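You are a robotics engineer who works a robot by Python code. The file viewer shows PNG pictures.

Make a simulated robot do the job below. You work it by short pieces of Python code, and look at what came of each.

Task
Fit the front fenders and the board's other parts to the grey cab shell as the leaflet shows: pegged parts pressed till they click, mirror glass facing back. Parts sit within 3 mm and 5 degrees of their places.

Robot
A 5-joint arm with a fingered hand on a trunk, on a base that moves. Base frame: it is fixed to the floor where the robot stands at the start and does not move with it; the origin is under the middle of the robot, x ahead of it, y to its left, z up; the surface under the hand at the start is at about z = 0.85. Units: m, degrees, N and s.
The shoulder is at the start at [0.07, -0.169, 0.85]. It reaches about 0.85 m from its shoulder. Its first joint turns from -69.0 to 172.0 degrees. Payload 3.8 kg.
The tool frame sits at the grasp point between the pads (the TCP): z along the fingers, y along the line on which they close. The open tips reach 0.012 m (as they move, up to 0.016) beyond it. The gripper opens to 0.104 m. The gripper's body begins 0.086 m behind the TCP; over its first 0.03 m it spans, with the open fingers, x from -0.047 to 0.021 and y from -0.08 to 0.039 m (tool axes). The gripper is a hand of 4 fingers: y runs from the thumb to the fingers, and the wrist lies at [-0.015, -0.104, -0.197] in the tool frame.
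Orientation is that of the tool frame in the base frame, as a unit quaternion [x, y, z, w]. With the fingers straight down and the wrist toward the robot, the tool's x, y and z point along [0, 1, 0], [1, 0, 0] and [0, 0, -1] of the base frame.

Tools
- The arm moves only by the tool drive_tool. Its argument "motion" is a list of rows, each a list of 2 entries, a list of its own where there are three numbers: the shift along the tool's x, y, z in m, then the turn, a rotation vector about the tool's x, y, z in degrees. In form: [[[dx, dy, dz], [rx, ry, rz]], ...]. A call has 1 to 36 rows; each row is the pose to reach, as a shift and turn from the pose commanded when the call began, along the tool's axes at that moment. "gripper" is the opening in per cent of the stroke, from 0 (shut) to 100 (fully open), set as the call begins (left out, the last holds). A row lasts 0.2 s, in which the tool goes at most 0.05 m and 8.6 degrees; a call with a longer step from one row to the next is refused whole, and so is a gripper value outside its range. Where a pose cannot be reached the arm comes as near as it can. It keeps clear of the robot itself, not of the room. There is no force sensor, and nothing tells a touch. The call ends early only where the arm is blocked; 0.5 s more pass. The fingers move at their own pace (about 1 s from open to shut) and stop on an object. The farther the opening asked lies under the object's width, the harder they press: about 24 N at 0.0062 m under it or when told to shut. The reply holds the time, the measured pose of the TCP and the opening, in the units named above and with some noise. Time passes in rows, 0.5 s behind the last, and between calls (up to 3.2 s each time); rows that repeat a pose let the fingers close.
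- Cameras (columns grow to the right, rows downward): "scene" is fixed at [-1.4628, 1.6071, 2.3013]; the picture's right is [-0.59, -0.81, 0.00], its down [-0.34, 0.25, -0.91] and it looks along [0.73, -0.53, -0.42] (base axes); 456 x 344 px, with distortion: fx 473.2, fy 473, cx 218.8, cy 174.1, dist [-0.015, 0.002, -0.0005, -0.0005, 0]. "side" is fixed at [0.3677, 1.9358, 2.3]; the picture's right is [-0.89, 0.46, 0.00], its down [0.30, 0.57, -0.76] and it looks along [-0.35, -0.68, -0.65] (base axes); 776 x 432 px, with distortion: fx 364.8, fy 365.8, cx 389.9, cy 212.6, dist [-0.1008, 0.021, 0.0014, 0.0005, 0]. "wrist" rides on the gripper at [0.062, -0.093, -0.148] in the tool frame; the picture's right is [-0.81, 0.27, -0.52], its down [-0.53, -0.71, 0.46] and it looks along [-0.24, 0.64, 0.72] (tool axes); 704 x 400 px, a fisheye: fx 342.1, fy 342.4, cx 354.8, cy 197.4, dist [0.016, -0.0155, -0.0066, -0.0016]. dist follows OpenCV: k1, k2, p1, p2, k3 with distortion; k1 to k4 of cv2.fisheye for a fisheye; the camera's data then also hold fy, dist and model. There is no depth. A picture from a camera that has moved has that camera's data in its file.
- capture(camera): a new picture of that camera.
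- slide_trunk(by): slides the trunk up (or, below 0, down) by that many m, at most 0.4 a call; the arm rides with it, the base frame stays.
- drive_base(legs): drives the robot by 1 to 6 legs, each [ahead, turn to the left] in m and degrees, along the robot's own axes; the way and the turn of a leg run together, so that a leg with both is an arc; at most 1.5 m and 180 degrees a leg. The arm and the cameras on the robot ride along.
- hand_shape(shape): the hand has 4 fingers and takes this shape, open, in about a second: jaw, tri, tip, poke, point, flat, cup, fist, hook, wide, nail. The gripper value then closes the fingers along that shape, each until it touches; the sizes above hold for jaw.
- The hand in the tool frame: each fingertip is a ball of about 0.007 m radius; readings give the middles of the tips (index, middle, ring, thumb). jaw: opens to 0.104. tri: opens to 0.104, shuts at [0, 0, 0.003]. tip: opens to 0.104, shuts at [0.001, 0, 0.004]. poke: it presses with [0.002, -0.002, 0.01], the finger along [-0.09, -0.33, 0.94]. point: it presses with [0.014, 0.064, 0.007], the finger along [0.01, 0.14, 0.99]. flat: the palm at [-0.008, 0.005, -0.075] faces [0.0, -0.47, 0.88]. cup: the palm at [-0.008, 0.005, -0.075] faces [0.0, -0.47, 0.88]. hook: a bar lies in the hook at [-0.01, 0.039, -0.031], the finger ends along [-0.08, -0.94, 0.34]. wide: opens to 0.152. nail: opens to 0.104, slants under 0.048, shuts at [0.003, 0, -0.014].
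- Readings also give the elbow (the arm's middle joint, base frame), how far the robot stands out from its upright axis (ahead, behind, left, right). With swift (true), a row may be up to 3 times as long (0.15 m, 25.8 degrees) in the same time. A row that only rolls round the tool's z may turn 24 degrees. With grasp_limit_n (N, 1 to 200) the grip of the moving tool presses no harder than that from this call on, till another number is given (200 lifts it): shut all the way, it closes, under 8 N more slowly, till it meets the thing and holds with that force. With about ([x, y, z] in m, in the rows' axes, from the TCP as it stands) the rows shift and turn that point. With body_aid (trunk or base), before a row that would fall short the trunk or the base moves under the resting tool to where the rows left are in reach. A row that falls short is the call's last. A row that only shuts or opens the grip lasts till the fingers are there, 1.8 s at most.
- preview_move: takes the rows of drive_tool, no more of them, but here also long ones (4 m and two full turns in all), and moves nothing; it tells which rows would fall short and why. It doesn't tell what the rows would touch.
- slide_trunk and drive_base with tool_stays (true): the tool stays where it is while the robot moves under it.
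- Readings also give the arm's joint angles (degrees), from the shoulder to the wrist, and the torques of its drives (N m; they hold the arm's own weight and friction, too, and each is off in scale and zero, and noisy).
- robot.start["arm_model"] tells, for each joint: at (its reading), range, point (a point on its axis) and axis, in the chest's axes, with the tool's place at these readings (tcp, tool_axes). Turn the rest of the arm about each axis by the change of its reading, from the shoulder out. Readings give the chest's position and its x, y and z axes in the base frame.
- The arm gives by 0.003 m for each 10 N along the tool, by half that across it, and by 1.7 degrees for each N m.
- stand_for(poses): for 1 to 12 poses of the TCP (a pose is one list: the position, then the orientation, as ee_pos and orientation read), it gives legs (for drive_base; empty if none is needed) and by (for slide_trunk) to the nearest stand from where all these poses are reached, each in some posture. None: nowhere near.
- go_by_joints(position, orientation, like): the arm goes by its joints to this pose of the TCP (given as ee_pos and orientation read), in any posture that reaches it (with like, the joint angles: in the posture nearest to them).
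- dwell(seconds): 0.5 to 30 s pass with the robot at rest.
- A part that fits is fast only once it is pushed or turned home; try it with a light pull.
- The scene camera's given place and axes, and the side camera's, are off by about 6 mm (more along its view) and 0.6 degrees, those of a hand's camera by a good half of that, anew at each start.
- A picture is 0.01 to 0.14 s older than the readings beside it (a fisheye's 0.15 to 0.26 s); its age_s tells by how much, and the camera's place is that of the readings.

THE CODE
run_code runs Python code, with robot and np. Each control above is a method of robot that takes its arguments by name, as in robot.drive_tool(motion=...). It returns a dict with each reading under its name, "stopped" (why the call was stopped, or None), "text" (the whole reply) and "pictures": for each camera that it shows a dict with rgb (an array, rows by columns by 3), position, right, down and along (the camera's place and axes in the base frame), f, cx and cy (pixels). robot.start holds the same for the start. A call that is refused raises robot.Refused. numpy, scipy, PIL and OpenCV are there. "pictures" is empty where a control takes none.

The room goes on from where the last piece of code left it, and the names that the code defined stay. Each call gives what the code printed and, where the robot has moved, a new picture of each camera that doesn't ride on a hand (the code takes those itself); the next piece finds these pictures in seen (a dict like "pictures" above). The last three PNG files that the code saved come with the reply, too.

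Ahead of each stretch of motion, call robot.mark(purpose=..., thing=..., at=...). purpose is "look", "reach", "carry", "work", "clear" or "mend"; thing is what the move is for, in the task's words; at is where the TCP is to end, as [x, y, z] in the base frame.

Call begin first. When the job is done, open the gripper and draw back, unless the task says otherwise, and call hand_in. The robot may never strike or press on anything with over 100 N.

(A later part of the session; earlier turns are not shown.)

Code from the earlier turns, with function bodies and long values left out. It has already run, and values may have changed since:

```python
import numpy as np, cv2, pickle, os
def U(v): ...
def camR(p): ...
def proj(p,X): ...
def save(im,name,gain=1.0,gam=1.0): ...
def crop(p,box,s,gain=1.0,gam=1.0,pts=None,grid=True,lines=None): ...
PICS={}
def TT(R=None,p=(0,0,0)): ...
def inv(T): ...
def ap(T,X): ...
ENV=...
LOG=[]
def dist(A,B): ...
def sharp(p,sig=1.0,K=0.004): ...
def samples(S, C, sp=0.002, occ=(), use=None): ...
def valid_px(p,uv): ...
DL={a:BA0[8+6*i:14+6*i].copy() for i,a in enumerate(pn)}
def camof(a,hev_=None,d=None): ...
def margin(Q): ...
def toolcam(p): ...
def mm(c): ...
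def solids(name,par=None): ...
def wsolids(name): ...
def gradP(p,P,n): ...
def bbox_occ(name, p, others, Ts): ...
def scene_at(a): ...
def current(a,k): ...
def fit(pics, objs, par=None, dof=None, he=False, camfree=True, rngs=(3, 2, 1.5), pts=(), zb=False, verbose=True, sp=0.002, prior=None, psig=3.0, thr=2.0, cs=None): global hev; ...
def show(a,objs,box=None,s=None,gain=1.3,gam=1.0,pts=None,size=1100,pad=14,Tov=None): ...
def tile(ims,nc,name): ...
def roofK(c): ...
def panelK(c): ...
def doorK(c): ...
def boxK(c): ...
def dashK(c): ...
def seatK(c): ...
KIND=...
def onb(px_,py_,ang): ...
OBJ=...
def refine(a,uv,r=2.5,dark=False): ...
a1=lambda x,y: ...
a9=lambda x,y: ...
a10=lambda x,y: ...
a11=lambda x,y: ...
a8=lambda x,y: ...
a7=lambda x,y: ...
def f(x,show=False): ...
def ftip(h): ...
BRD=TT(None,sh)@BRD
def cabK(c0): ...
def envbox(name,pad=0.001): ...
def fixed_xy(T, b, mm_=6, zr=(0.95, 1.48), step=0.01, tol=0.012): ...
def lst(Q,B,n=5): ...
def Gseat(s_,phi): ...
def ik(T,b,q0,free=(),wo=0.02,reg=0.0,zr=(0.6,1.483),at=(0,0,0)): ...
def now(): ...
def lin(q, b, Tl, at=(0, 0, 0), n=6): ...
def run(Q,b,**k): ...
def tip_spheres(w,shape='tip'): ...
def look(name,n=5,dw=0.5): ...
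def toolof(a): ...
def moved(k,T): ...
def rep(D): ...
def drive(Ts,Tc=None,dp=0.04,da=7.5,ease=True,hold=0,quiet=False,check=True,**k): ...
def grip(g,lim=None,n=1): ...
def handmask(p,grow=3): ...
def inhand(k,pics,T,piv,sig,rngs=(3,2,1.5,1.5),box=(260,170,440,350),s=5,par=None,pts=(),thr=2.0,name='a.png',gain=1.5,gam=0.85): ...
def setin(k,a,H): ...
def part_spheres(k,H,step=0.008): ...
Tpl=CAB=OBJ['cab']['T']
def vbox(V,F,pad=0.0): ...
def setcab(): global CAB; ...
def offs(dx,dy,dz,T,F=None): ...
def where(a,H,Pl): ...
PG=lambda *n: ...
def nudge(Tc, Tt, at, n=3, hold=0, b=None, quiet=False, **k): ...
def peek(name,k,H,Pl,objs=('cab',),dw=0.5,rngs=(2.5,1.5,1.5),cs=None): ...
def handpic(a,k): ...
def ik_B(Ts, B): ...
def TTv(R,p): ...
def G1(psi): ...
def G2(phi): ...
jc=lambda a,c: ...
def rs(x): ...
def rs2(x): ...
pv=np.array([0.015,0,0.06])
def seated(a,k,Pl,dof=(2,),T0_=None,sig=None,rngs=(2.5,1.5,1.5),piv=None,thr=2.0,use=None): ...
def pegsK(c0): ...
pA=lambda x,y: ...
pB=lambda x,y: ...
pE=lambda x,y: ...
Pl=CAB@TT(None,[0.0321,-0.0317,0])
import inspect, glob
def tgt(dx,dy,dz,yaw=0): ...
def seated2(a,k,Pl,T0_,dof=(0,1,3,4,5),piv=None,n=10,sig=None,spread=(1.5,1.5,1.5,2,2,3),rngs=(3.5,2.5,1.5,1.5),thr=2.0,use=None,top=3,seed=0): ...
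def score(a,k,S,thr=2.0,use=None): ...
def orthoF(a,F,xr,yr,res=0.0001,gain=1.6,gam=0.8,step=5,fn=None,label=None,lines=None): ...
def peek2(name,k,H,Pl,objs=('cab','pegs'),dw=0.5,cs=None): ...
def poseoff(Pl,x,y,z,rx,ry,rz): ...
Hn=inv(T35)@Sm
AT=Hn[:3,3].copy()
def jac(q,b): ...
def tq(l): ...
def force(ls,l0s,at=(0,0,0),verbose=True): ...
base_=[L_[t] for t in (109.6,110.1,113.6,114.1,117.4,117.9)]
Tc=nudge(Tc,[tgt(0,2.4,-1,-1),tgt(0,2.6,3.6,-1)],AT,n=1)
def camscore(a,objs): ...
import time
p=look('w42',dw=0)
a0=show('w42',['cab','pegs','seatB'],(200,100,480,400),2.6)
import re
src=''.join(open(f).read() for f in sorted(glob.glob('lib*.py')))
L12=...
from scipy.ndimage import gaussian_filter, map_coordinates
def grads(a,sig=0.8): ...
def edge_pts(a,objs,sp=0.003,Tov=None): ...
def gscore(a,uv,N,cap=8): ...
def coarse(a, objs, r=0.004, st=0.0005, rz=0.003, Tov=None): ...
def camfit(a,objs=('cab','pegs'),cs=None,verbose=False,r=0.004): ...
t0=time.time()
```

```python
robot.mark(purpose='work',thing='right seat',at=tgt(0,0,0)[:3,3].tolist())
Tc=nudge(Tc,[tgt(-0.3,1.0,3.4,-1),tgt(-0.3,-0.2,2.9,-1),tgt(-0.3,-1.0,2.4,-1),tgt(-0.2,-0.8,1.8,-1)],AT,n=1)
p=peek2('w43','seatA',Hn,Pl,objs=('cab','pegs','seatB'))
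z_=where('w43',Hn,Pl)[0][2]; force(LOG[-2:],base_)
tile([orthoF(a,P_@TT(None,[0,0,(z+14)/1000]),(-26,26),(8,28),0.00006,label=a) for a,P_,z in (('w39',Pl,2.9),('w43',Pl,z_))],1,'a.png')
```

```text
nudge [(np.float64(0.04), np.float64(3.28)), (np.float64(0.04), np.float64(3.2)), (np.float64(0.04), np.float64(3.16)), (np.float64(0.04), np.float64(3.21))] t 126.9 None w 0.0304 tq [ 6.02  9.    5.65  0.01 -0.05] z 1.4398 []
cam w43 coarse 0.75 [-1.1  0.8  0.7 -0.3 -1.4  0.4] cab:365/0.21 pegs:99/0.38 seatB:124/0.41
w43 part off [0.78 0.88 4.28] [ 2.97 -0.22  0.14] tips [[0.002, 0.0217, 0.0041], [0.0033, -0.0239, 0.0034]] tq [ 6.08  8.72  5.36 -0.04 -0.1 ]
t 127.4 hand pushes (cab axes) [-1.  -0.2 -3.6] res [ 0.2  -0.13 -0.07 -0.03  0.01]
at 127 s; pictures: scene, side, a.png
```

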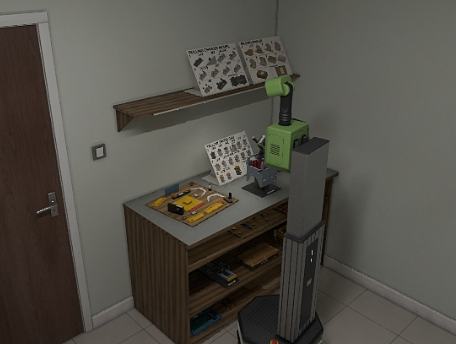

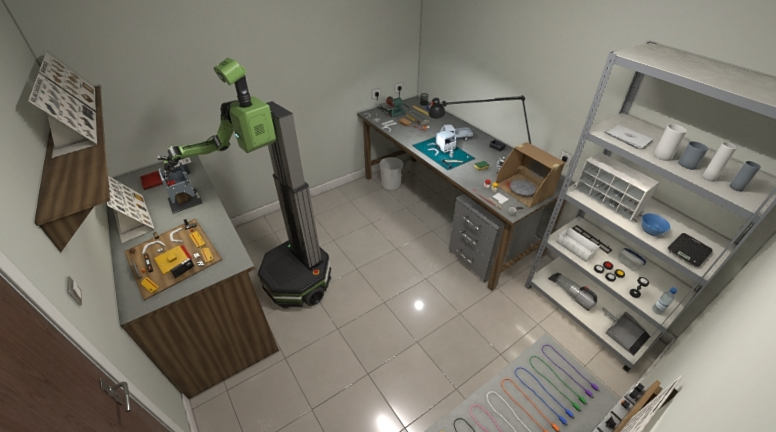

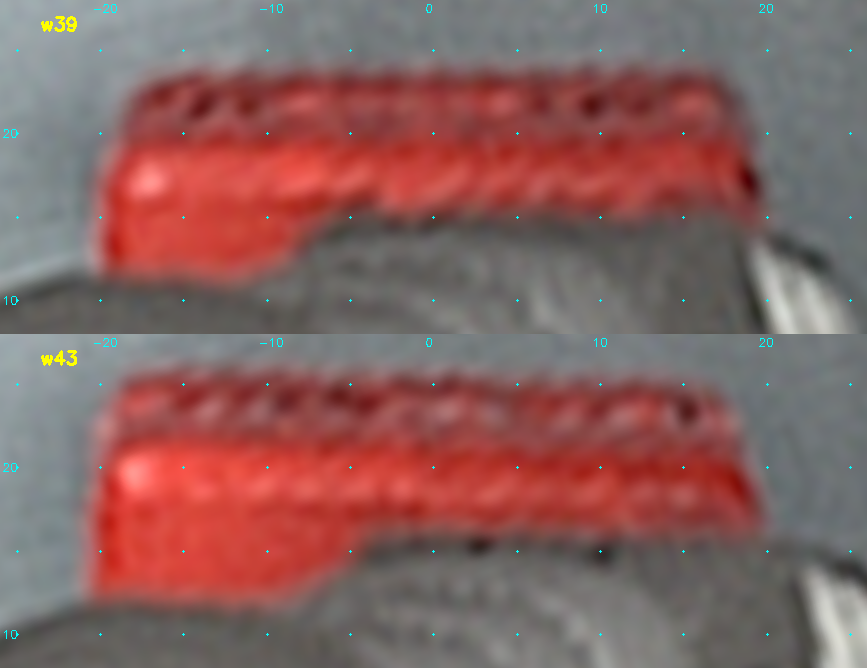

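```python
Tc=nudge(Tc,[tgt(0,-1.4,2.9,-0.3),tgt(0.1,-2.2,2.8,0),tgt(0.1,-2.7,2.5,0),tgt(0.1,-2.2,2.0,0)],AT,n=1)
p=peek2('w44','seatA',Hn,Pl,objs=('cab','pegs','seatB'))
z_=where('w44',Hn,Pl)[0][2]; force(LOG[-2:],base_)
tile([orthoF(a,P_@TT(None,[0,0,(z+14)/1000]),(-26,26),(8,28),0.00006,label=a) for a,P_,z in (('w39',Pl,2.9),('w44',Pl,z_))],1,'a.png')
```

```text
nudge [(np.float64(0.04), np.float64(2.88)), (np.float64(0.04), np.float64(2.72)), (np.float64(0.04), np.float64(2.69)), (np.float64(0.04), np.float64(2.76))] t 128.3 None w 0.0304 tq [ 5.23  9.11  5.08 -0.03 -0.07] z 1.4398 []
cam w44 coarse 0.74 [-0.   1.5  0.1 -0.7 -0.3  0.9] cab:347/0.19 pegs:98/0.42 seatB:121/0.42
w44 part off [ 1.38 -0.93  3.94] [ 2.67 -0.4   0.92] tips [[0.002, 0.0217, 0.0041], [0.0014, -0.024, 0.0032]] tq [ 5.62  9.44  5.08 -0.08 -0.07]
t 128.8 hand pushes (cab axes) [-0.6 -1.5 -4.6] res [-0.11  0.01  0.04  0.01  0.01]
at 129 s; pictures: scene, side, a.png
```

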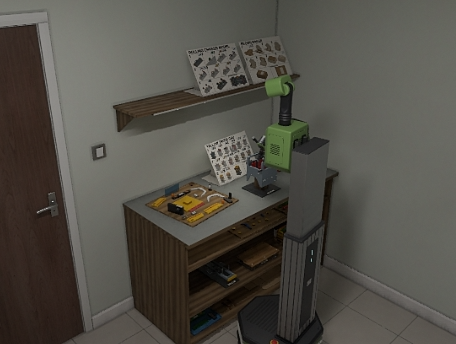

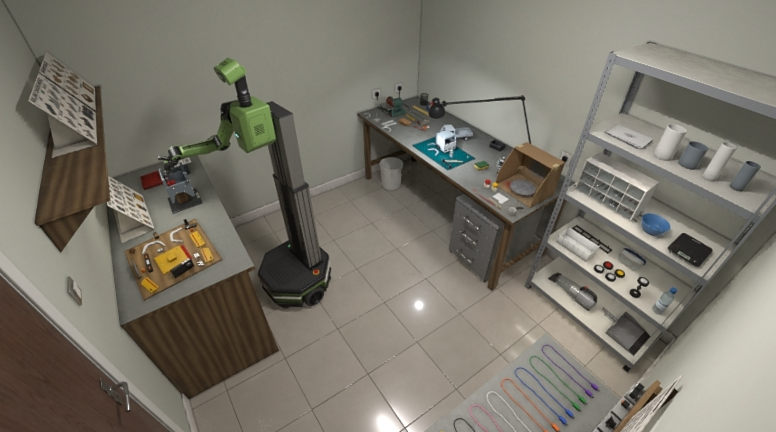

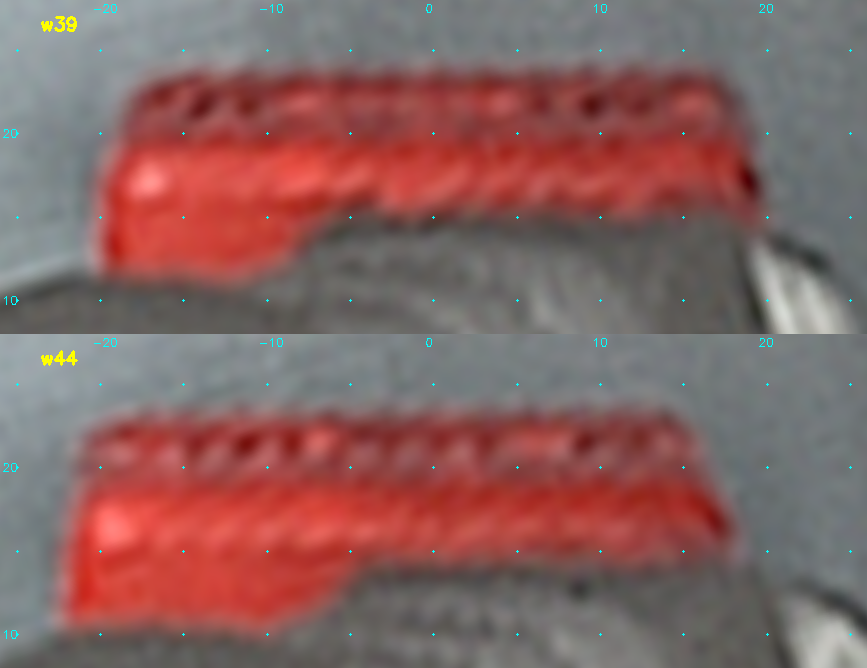

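```python
robot.mark(purpose='mend',thing='right seat',at=tgt(0,0,6)[:3,3].tolist())
Tc=nudge(Tc,[tgt(0.1,-1.8,6.5,0),tgt(2.6,-1.2,7.0,0),tgt(2.8,-1.2,5.4,0)],AT,n=1)
p=peek2('w45','seatA',Hn,Pl,objs=('cab','pegs','seatB'))
z_=where('w45',Hn,Pl)[0][2]; force(LOG[-2:],base_)
tile([orthoF(a,P_@TT(None,[0,0,(z+14)/1000]),(-26,26),(8,28),0.00006,label=a) for a,P_,z in (('w39',Pl,2.9),('w45',Pl,z_))],1,'a.png')
F45=seated2('w45','seatA',Pl,poseoff(Pl,0,1,z_,3,2,0),piv=pv,n=6)
```

```text
nudge [(np.float64(0.03), np.float64(2.57)), (np.float64(0.04), np.float64(2.72)), (np.float64(0.04), np.float64(2.81))] t 130.4 None w 0.03 tq [ 8.02 10.21  6.15  0.52 -0.01] z 1.4398 []
cam w45 coarse 0.75 [-1.2  0.5  1.4 -0.4  0.8  0.1] cab:344/0.24 pegs:99/0.38 seatB:126/0.55
w45 part off [ 3.83 -1.4   5.93] [ 2.58 -0.17  0.89] tips [[0.002, 0.0217, 0.0041], [0.0013, -0.0246, 0.0031]] tq [8.39 9.54 7.21 0.51 0.04]
t 130.9 hand pushes (cab axes) [ 0.3 -0.  -0.1] res [ 0.36 -0.11 -0.14 -0.03 -0.01]
   w45 seatA score 163.5 [ 2.29 -0.23  5.36] [ 2.47  0.3  -0.15]
   w45 seatA score 163.3 [ 2.36 -0.22  5.36] [ 2.4   0.22 -0.2 ]
   w45 seatA score 152.0 [ 1.64 -0.09  5.57] [2.92 1.07 0.52]
at 131 s; pictures: scene, side, a.png
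```

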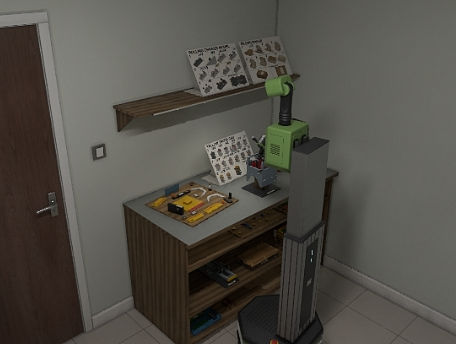

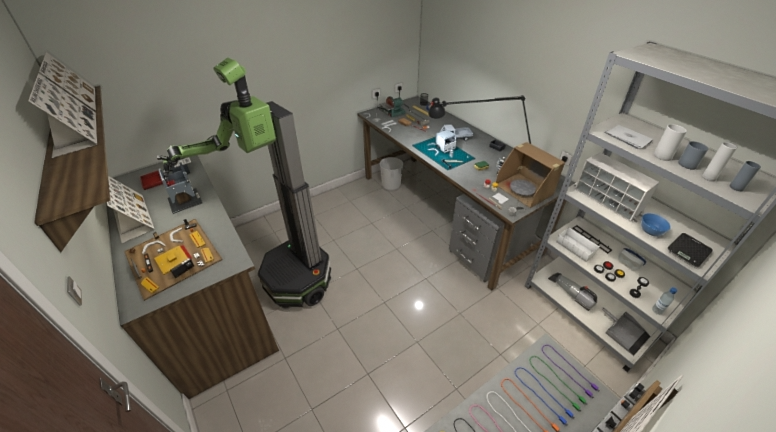

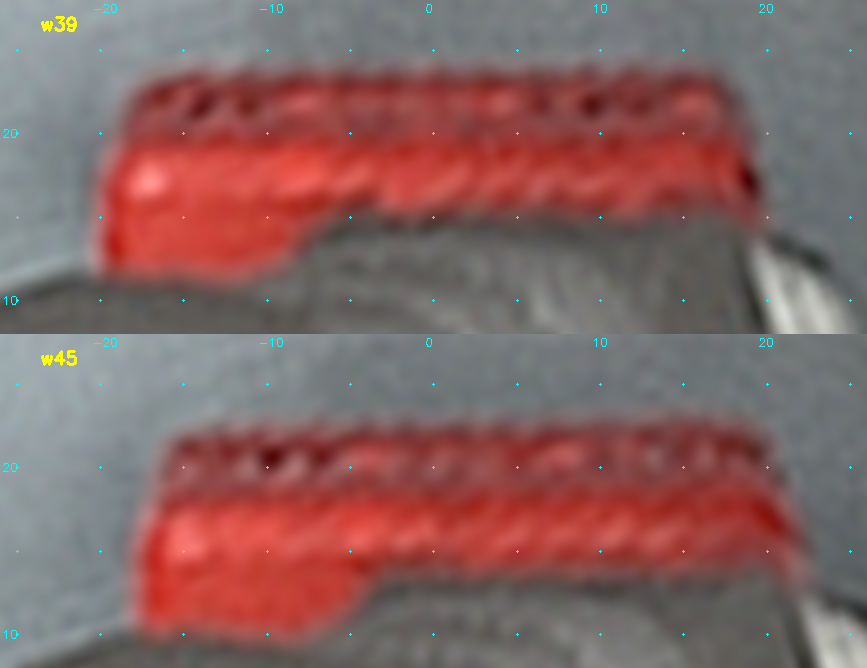

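```python
Tc=nudge(Tc,[tgt(0.5,-0.1,5.2,-0.5)],AT,n=1)
p=peek2('w46','seatA',Hn,Pl,objs=('cab','pegs','seatB'))
z_=where('w46',Hn,Pl)[0][2]; force(LOG[-2:],base_)
tile([orthoF(a,P_@TT(None,[0,0,(z+14)/1000]),(-26,26),(8,28),0.00006,label=a) for a,P_,z in (('w39',Pl,2.9),('w46',Pl,z_))],1,'a.png')
```

```text
nudge [(np.float64(0.04), np.float64(2.97))] t 131.4 None w 0.03 tq [ 8.   10.02  6.88  0.43  0.06] z 1.4398 []
cam w46 coarse 0.75 [-0.6  0.8 -0.1 -1.1 -1.9  1.1] cab:366/0.23 pegs:96/0.41 seatB:125/0.36
w46 part off [1.01 0.73 5.99] [ 2.81 -0.23  0.42] tips [[0.002, 0.0217, 0.0041], [0.0013, -0.0246, 0.0031]] tq [ 8.74 10.03  6.42  0.5   0.  ]
t 131.9 hand pushes (cab axes) [ 0.1 -0.3  0.2] res [ 0.47 -0.19 -0.17 -0.05 -0.  ]
at 132 s; pictures: scene, side, a.png
```

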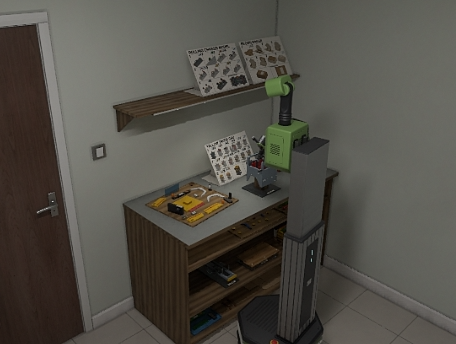

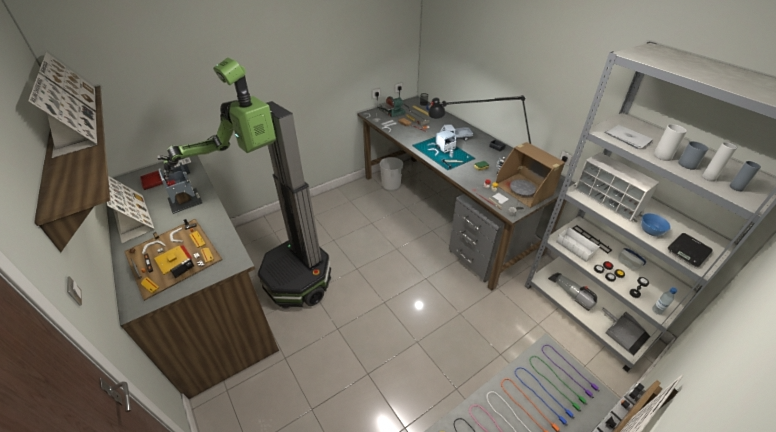

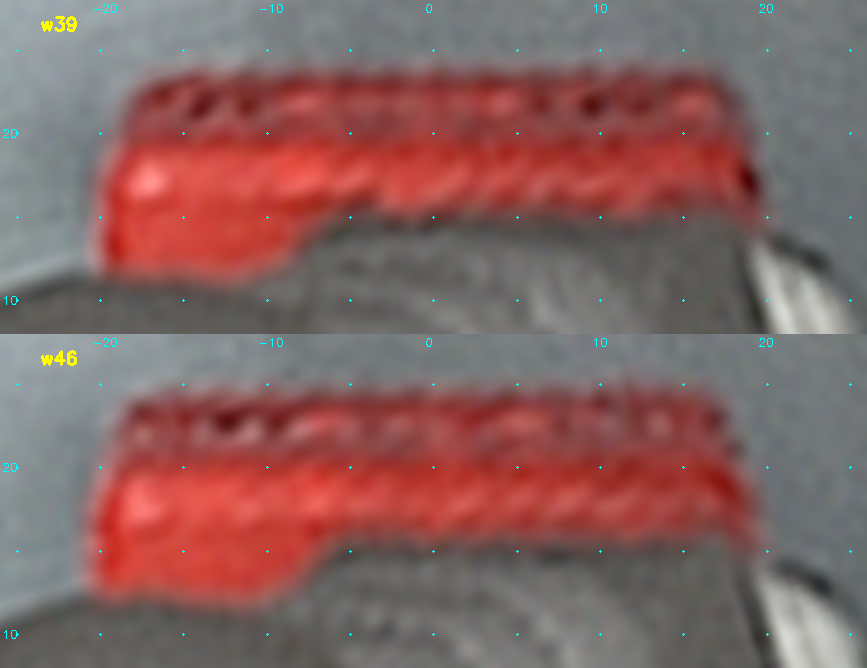

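```python
robot.mark(purpose='work',thing='right seat',at=tgt(0,0,0)[:3,3].tolist())
x0,y0=1.0,-0.9
Tc=nudge(Tc,[tgt(x0,y0,4.6,-0.5),tgt(x0,y0,3.2,-0.5),tgt(x0+0.3,y0-0.9,2.6,-0.5),tgt(x0+0.3,y0+0.8,2.3,-0.5),tgt(x0,y0,1.8,-0.5)],AT,n=1)
p=peek2('w47','seatA',Hn,Pl,objs=('cab','pegs','seatB'))
z_=where('w47',Hn,Pl)[0][2]; force(LOG[-2:],base_)
tile([orthoF(a,P_@TT(None,[0,0,(z+14)/1000]),(-26,26),(8,28),0.00006,label=a) for a,P_,z in (('w39',Pl,2.9),('w47',Pl,z_))],1,'a.png')
```

```text
nudge [(np.float64(0.04), np.float64(2.95)), (np.float64(0.04), np.float64(3.02)), (np.float64(0.04), np.float64(2.99)), (np.float64(0.04), np.float64(3.15)), (np.float64(0.04), np.float64(3.09))] t 133.0 None w 0.0303 tq [7.77 9.45 7.19 0.48 0.07] z 1.4398 []
cam w47 coarse 0.75 [-0.4  0.1 -0.1 -0.7 -1.1  1.6] cab:353/0.20 pegs:98/0.39 seatB:125/0.46
w47 part off [1.79 0.26 3.55] [ 2.97 -0.22  0.49] tips [[0.002, 0.0217, 0.0041], [0.0013, -0.0246, 0.0031]] tq [7.77 9.84 6.53 0.53 0.08]
t 133.5 hand pushes (cab axes) [ 0.3  0.2 -0.2] res [-0.03 -0.2   0.03 -0.04  0.05]
at 134 s; pictures: scene, side, a.png
```

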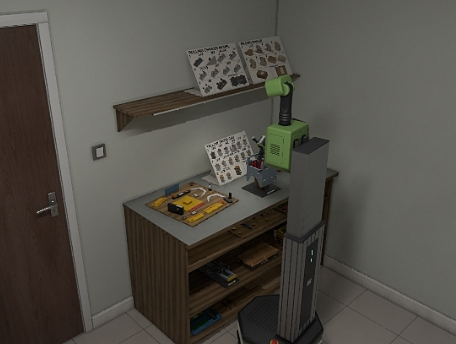

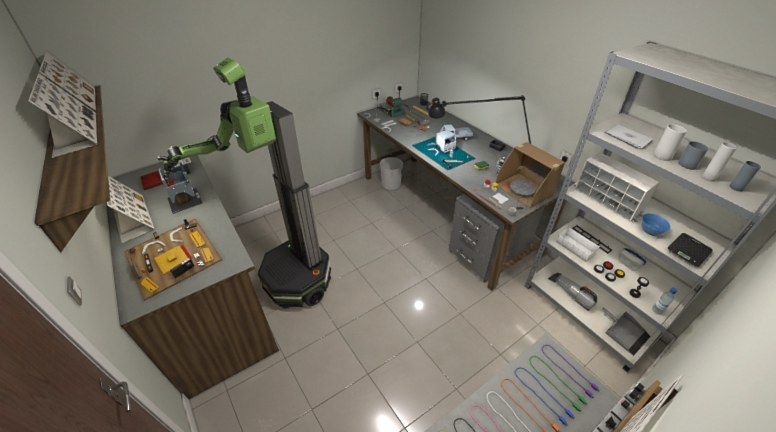

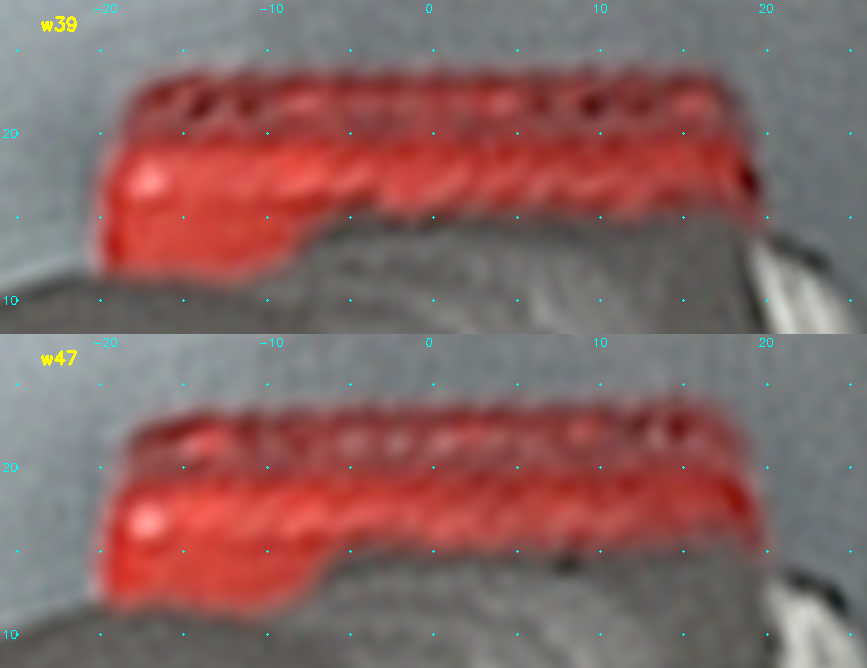

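```python
Tc=nudge(Tc,[tgt(1.0,-0.5,0.0,-0.7),tgt(0.8,0.6,-2.0,-0.7),tgt(0.6,1.5,-4.5,-0.7),tgt(0.6,1.8,-8.5,-0.7),tgt(0.6,1.8,-12.5,-0.7)],AT,n=1)
p=peek2('w48','seatA',Hn,Pl,objs=('cab','pegs','seatB'))
force(LOG[-2:],base_)
tile([show('w48',['cab','seatA','seatB'],(300,200,410,350),6,Tov={'seatA':Pl}),show('w40',['cab','seatA','seatB'],(300,200,410,350),6,Tov={'seatA':Pl})],2,'a.png')
```

```text
nudge [(np.float64(0.04), np.float64(3.28)), (np.float64(0.05), np.float64(3.46)), (np.float64(0.05), np.float64(3.65)), (np.float64(0.05), np.float64(3.86)), (np.float64(0.05), np.float64(4.06))] t 135.0 None w 0.0309 tq [ 1.05  4.17  2.14 -0.59 -0.4 ] z 1.4405 []
cam w48 coarse 0.75 [-0.7 -0.1  0.2 -0.5 -1.   2.4] cab:373/0.23 pegs:99/0.39 seatB:127/0.40
w48 part off [ 1.81  2.02 -1.71] [ 3.31 -0.64  0.92] tips [[0.002, 0.0222, 0.003], [0.0013, -0.0246, 0.0031]] tq [ 0.82  2.76  1.45 -0.82 -0.41]
t 135.5 hand pushes (cab axes) [  0.2   2.2 -18. ] res [ 0.54 -0.24 -0.19 -0.06  0.  ]
at 135 s; pictures: scene, side, a.png
```

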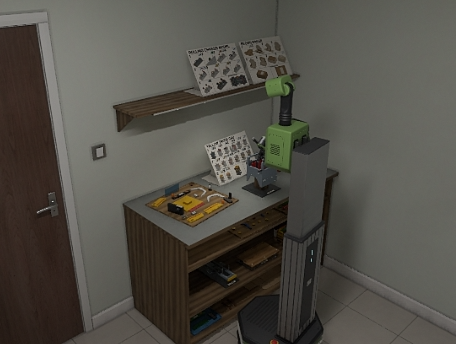

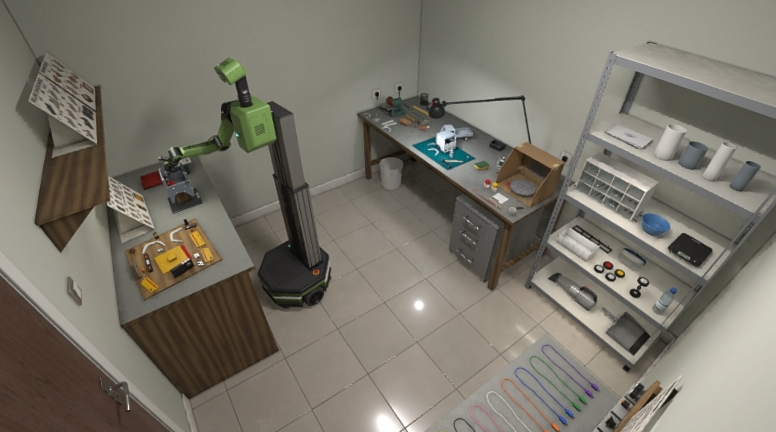

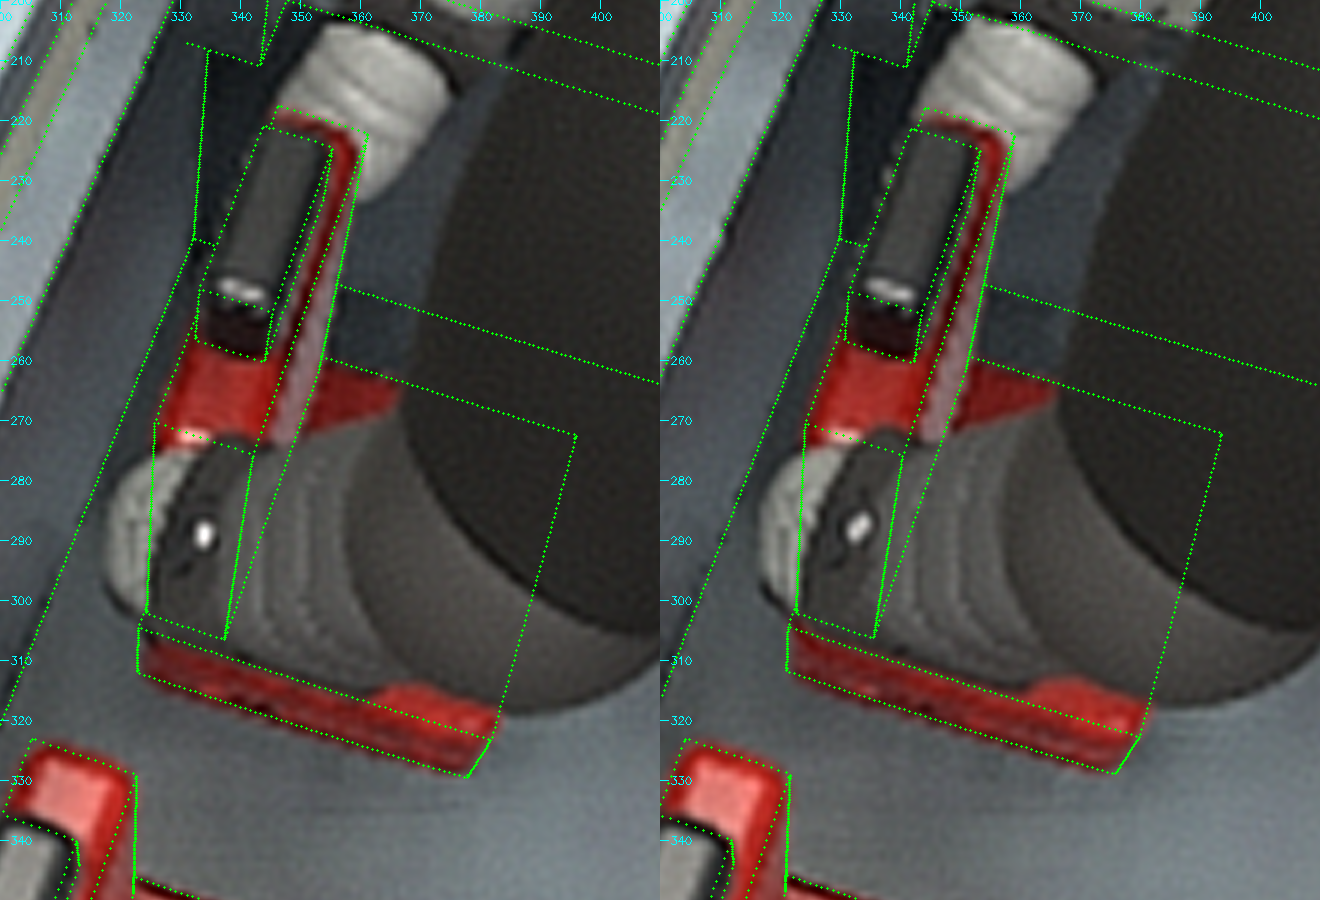

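```python
Tc=nudge(Tc,[tgt(0.6,1.6,-5,-0.7),tgt(0.6,1.2,1.0,-0.7)],AT,n=1)
p=peek2('w49','seatA',Hn,Pl,objs=('cab','pegs','seatB'))
force(LOG[-2:],base_)
tile([show('w49',['cab','seatA','seatB'],(300,200,410,350),6,Tov={'seatA':Pl}),show('w48',['cab','seatA','seatB'],(300,200,410,350),6,Tov={'seatA':Pl})],2,'a.png')
```

```text
nudge [(np.float64(0.05), np.float64(3.68)), (np.float64(0.04), np.float64(3.36))] t 136.2 None w 0.0305 tq [ 8.88 12.07  7.13 -0.17  0.16] z 1.4385 []
cam w49 coarse 0.74 [ 0.3  0.3  0.9 -0.  -0.2  0. ] cab:373/0.23 pegs:93/0.54 seatB:130/0.42
w49 part off [1.84 1.86 0.98] [ 3.1  -0.16  0.51] tips [[-0.0004, 0.0202, 0.0026], [-0.002, -0.0255, 0.003]] tq [ 8.98 11.31  6.71  0.    0.14]
t 136.7 hand pushes (cab axes) [-3.  -2.5  4.4] res [ 0.64 -0.6  -0.21 -0.13  0.08]
at 137 s; pictures: scene, side, a.png
```

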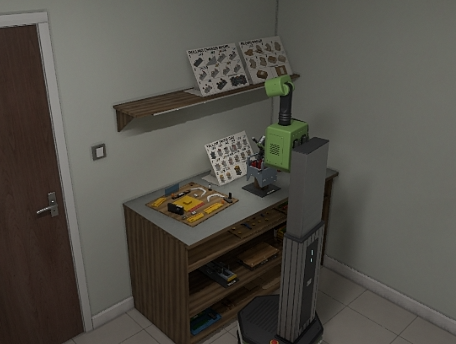

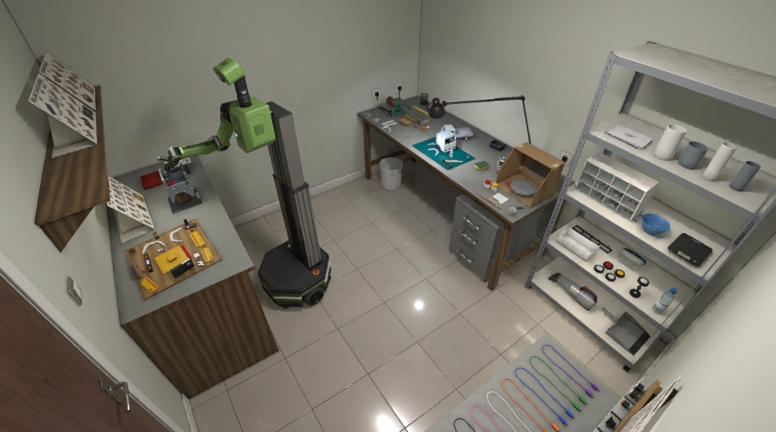

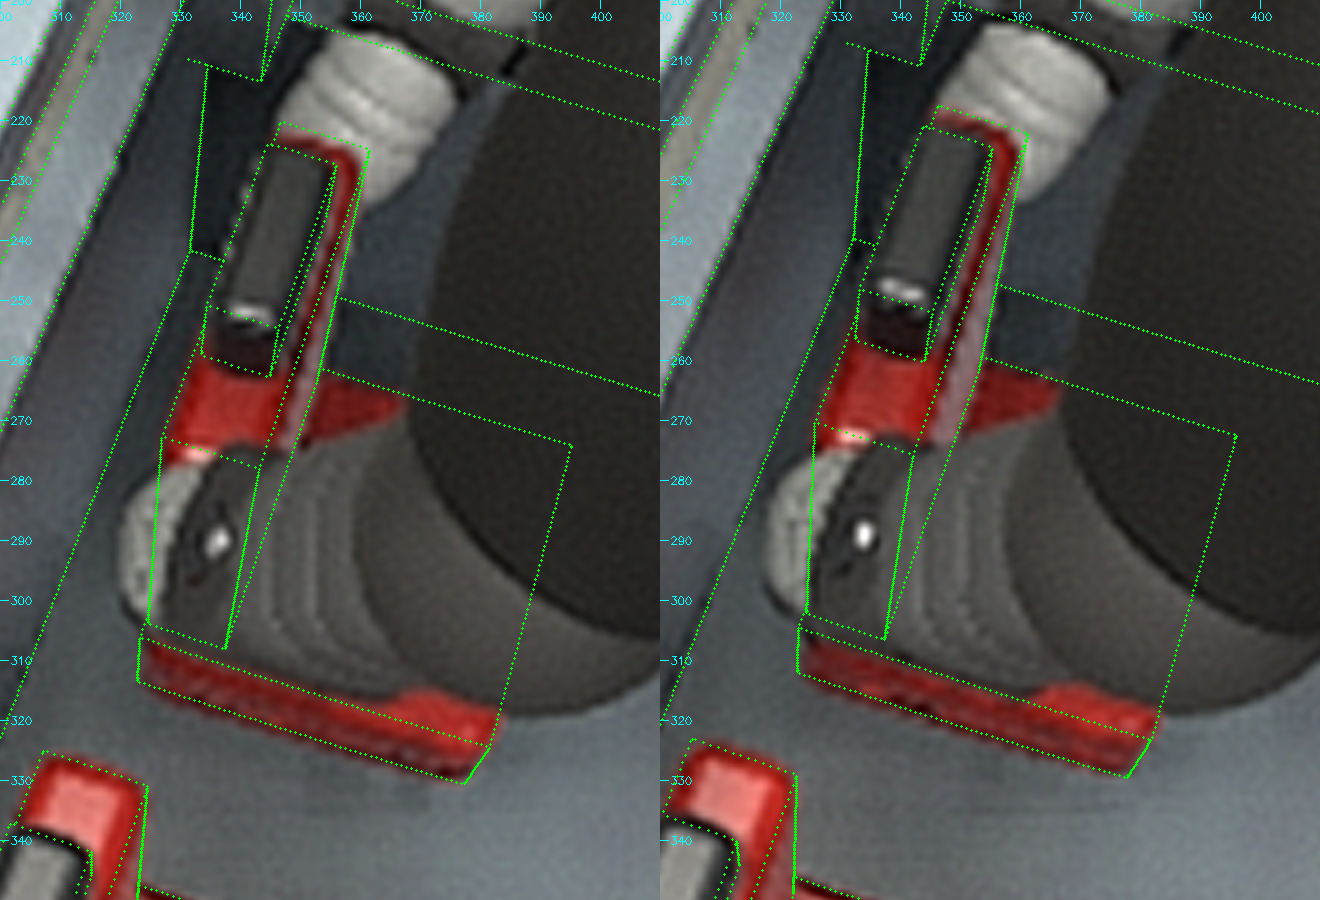

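```python
R1=[tgt(0.0,3.2,-0.8,-0.7),offs(-0.003,0.001,0.001,tgt(0,3.2,-0.8,-0.7))]
R1+=[offs(-0.012,0,0.012,R1[1]),offs(-0.02,0.003,0.05,R1[1]),offs(-0.026,0.01,0.092,R1[1])]
robot.mark(purpose='clear',thing='right seat',at=R1[-1][:3,3].tolist())
Tc=nudge(Tc,R1,(0,0,0),n=1,gripper=38) if dist(R1[3],R1[4])[0]<0.049 else None
moved('seatA',Pl); ENV['seatA']=envbox('seatA')
p=look('w50'); camfit('w50',('cab','pegs','seatB','seatA'),verbose=True)
save(show('w50',['cab','pegs','seatA','seatB'],(200,150,480,400),4),'a.png')
```

```text
nudge [(np.float64(0.06), np.float64(3.89)), (np.float64(0.05), np.float64(3.79)), (np.float64(0.04), np.float64(2.55)), (np.float64(0.01), np.float64(0.42)), (np.float64(0.02), np.float64(1.17))] t 138.3 None w 0.0402 tq [ 8.49  9.06  5.62  0.62 -0.04] z 1.4386 []
cam w50 coarse 0.72 [-0.4  1.1  0.2 -0.3  0.3  2.3] cab:464/0.15 pegs:146/0.29 seatB:242/0.49 seatA:238/0.53
at 139 s; pictures: scene, side, a.png
```

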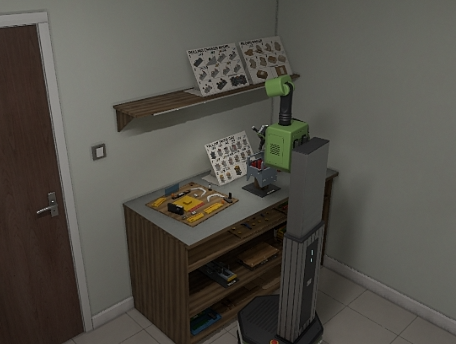

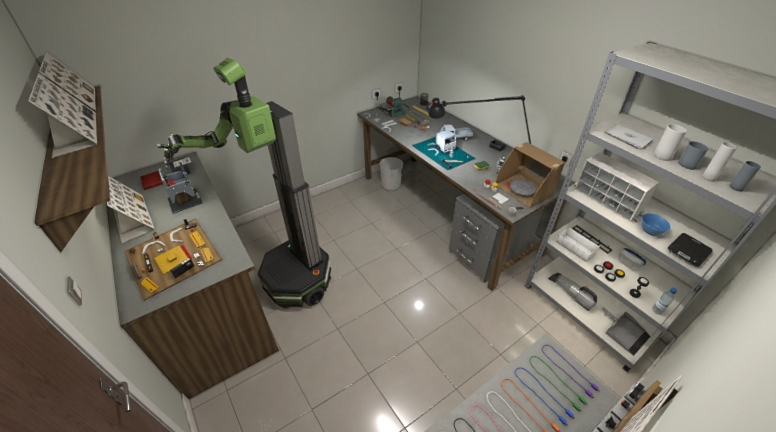

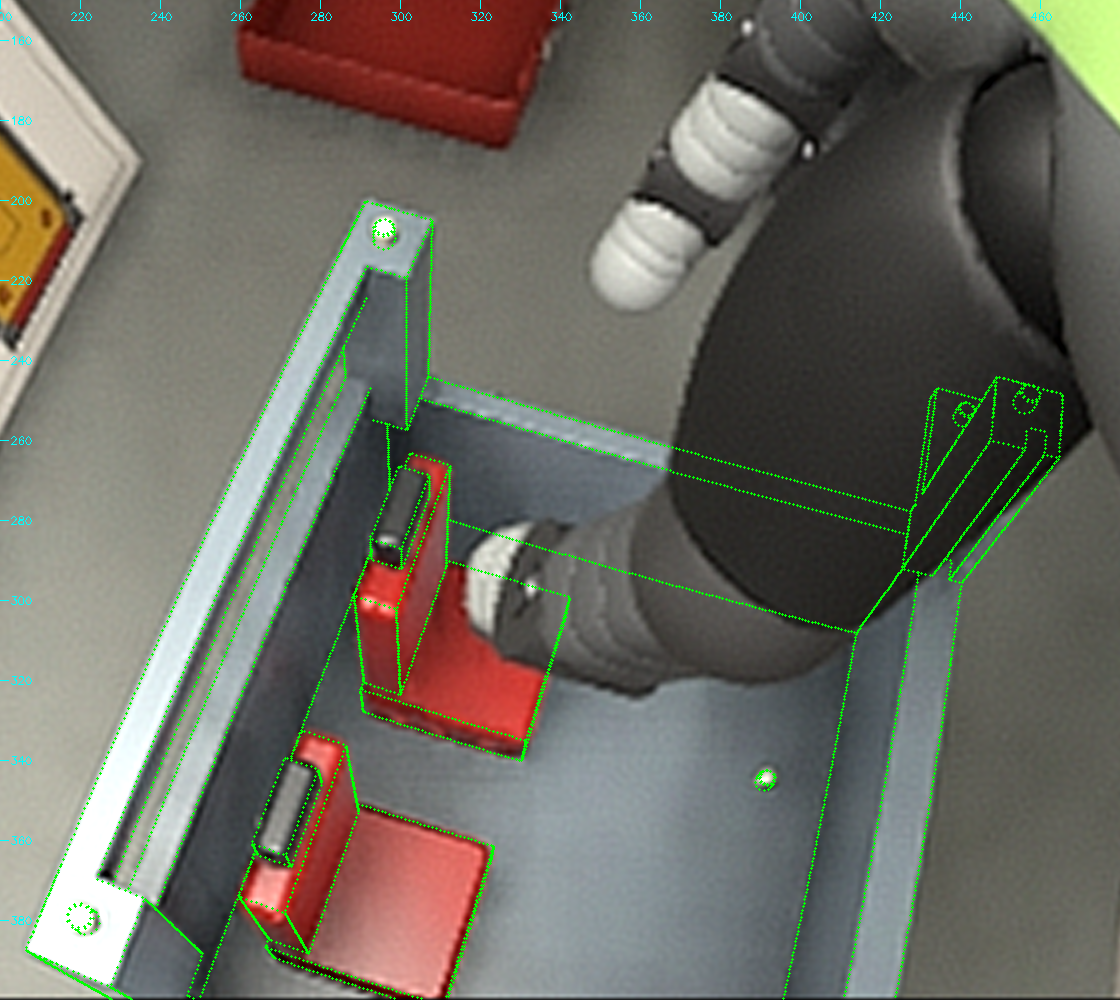

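```python
def views(X,n=8,maxd=0.6,margin_=25):
    out=[]
    for a,p in PICS.items():
        if not a.startswith('w') or p.get('model')!='fisheye': continue
        c=camof(a); v=X-c['position']; d=np.linalg.norm(v)
        if v@c['along']<0 or d>maxd: continue
        u=proj(c,X)[0]
        if margin_<u[0]<704-margin_ and margin_<u[1]<400-margin_ and (p.get('mask') is None or p['mask'][int(u[1]),int(u[0])]): out.append((d,a,u))
    out.sort(key=lambda t:t[0]); return out[:n]
print(KIND['dash'][1]); print(rep(inv(BRD)@OBJ['dash']['T']))
for V in solids('dash'): print((V.min(0)*1000).round(1),(V.max(0)*1000).round(1))
X=ap(OBJ['dash']['T'],[0,0,0.03]); vs=views(X,12); print([(round(d,3),a) for d,a,u in vs])
ims=[]
for d,a,u in vs[:6]:
    im=show(a,['dash'],size=620,gain=1.8,gam=0.75); cv2.putText(im,a,(30,40),0,0.7,(255,255,0),2); ims.append(im)
tile(ims,3,'a.png')
```

```text
{'d': np.float64(8.710383404942757), 'l': np.float64(55.171651419863856), 'h': np.float64(53.45997692629705), 'bx': np.float64(24.820920514745684), 'by0': np.float64(20.392457684354117), 'by1': np.float64(43.64365999886695), 'bz0': np.float64(39.72159874516016), 'bz1': np.float64(46.07387939621113)}
(array([195.42, 387.58,  -0.22]), array([ 0.  ,  0.  , 99.22]))
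[ -8.7 -55.2   0. ] [ 8.7 55.2 53.5]
[ 8.7 20.4 39.7] [24.8 43.6 46.1]
[(np.float64(0.237), 'w14'), (np.float64(0.237), 'w13'), (np.float64(0.256), 'w26'), (np.float64(0.271), 'w12'), (np.float64(0.277), 'w15'), (np.float64(0.362), 'w11'), (np.float64(0.541), 'w10')]
at 139 s; pictures: a.png
```

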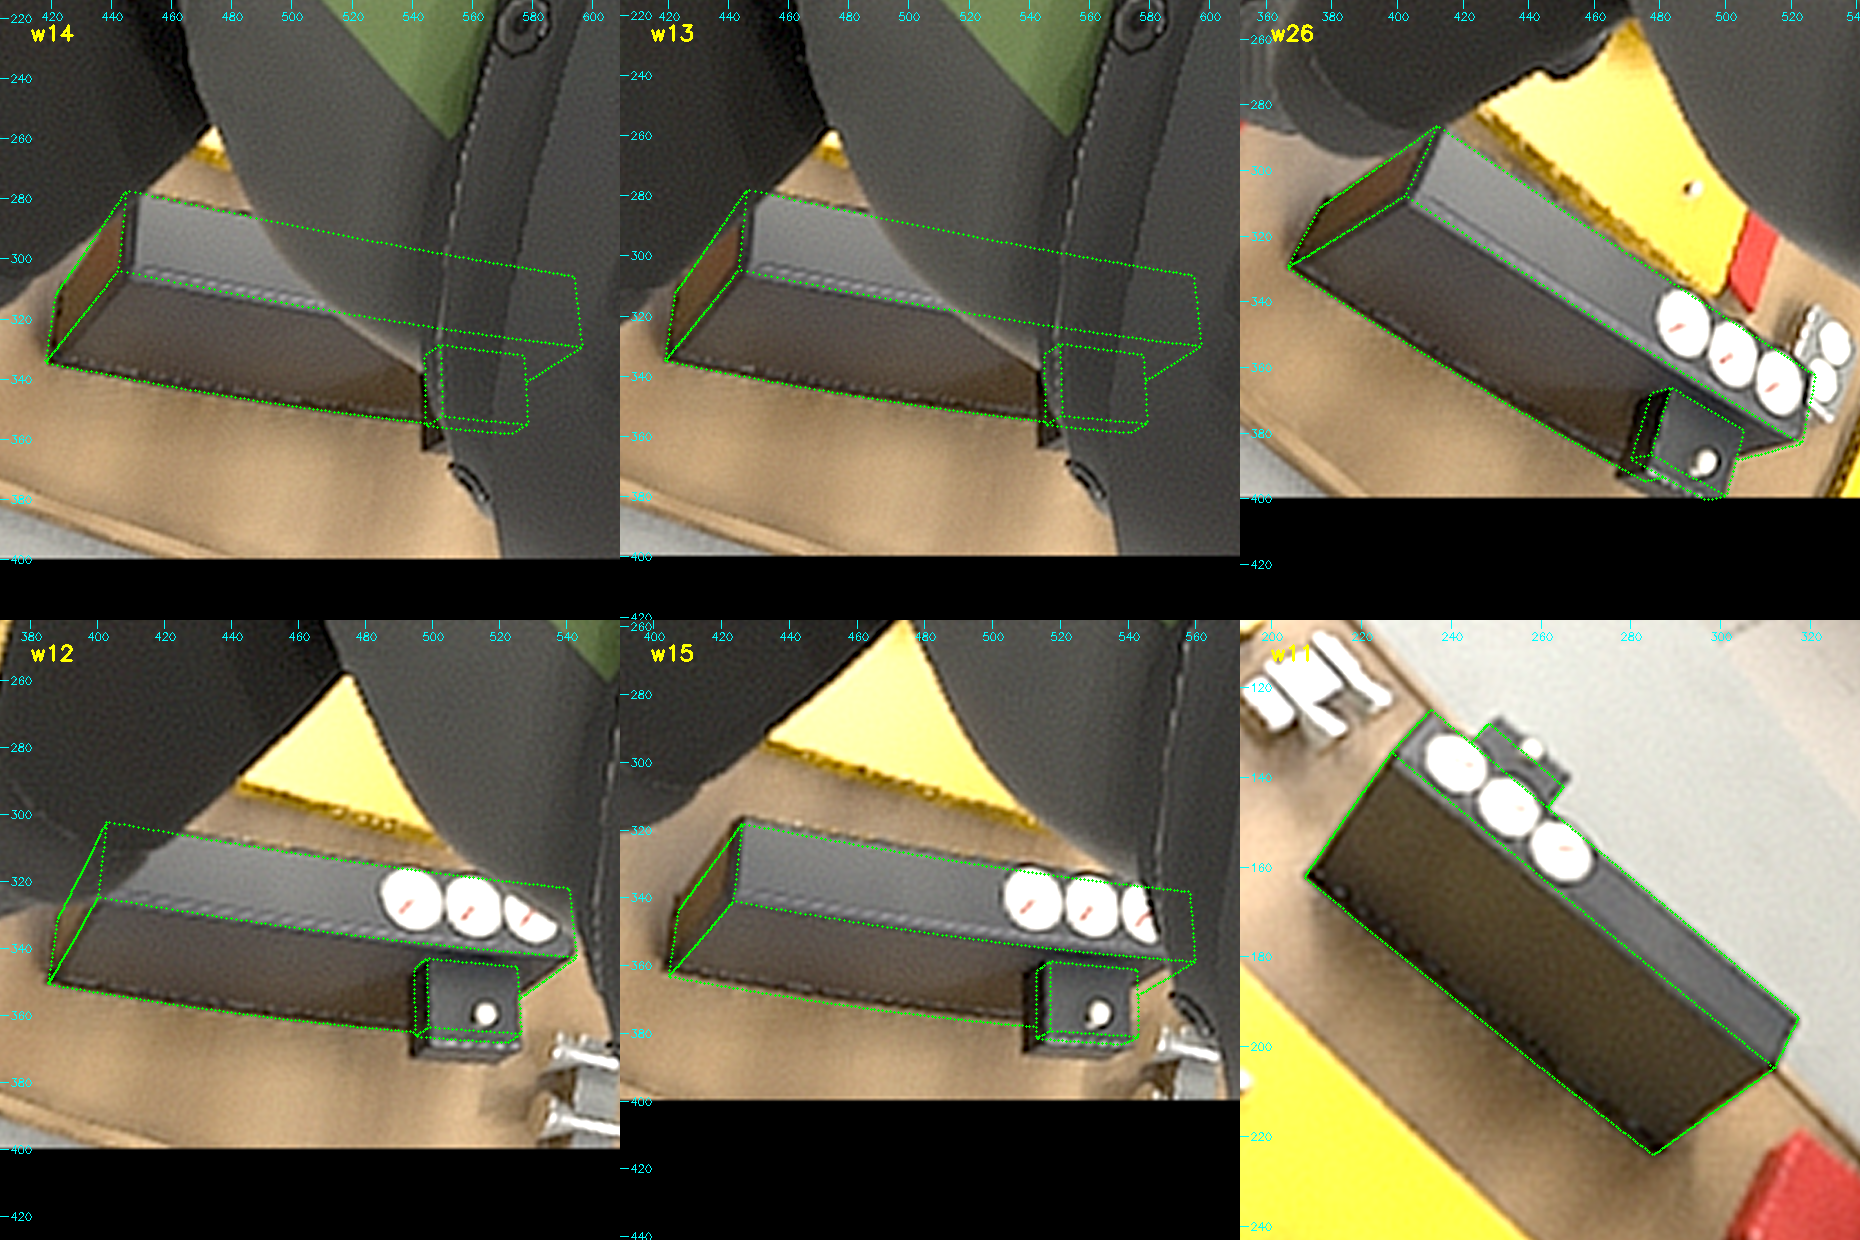

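```python
X=ap(OBJ['dash']['T'],[0.014,0.032,0.045]); 
ims=[]
for a in ('w11','w12','w15','w26','w27','w29','w10'):
    c=camof(a); u=proj(c,X)[0]; print(a,u.round(0),np.linalg.norm(c['position']-X).round(3),(ap(inv(OBJ['dash']['T']),c['position'])*1000).round(0))
    if 0<u[0]<704 and 0<u[1]<400:
        r=32 if a!='w10' else 20; im=crop(sharp(c),(int(u[0])-r,int(u[1])-r,int(u[0])+r,int(u[1])+r),300/r,2.0,0.8); cv2.putText(im,a,(30,40),0,0.7,(255,255,0),2); ims.append(im)
tile(ims,3,'a.png')
import types
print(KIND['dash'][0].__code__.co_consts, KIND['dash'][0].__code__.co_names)
m=re.search(r'^def prism\(.*?(?=^def mm)',src,re.S|re.M); print(m.group(0)[:2500] if m else None)
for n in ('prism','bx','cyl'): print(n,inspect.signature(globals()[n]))
```

```text
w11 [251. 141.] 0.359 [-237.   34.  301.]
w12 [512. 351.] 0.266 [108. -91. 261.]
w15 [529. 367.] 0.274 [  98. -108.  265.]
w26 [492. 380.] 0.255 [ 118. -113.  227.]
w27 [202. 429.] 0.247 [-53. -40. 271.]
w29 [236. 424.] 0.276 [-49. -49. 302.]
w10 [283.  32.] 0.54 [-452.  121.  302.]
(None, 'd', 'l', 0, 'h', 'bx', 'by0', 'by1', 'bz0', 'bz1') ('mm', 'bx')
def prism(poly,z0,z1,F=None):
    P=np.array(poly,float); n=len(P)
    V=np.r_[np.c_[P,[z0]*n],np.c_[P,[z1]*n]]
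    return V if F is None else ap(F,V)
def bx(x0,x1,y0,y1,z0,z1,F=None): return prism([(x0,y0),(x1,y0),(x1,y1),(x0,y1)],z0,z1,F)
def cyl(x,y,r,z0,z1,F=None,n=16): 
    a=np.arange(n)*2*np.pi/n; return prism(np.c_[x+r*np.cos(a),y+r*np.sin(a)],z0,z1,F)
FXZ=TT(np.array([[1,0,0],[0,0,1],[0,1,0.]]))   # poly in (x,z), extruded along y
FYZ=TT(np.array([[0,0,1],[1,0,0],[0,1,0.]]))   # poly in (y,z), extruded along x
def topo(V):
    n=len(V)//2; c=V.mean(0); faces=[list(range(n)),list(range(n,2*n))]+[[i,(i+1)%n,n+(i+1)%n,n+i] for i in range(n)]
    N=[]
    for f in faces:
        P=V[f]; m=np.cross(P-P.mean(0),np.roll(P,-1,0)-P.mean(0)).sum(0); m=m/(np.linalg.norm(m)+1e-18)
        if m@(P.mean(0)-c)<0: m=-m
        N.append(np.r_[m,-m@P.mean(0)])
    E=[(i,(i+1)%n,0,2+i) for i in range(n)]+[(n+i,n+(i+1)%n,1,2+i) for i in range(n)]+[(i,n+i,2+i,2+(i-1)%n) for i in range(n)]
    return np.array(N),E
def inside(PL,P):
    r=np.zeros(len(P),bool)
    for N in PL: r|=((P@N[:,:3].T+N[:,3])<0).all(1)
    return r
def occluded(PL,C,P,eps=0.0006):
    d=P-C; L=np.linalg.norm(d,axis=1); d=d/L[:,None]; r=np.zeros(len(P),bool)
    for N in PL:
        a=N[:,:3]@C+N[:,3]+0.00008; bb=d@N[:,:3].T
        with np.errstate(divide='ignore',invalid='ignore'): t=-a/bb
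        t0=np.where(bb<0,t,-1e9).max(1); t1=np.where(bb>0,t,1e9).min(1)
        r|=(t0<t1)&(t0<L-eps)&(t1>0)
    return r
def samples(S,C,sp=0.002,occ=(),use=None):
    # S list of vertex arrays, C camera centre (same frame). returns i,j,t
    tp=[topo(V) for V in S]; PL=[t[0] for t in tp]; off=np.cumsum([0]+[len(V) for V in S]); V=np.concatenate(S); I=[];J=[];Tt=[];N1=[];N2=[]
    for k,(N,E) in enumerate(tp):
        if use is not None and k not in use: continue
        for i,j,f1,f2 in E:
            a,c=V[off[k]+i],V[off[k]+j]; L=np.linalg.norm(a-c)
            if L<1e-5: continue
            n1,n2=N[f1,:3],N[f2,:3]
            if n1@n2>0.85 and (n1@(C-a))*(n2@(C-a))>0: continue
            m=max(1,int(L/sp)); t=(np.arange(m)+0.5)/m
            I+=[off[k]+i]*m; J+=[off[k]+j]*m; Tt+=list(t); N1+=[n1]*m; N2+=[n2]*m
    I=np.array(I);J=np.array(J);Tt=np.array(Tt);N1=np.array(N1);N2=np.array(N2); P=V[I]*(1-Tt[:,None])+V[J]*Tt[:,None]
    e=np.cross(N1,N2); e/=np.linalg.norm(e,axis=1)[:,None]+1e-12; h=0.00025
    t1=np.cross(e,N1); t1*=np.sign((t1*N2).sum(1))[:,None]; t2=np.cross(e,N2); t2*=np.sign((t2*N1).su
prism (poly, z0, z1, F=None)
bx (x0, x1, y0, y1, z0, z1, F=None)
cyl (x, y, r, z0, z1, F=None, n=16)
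at 139 s; pictures: a.png
```

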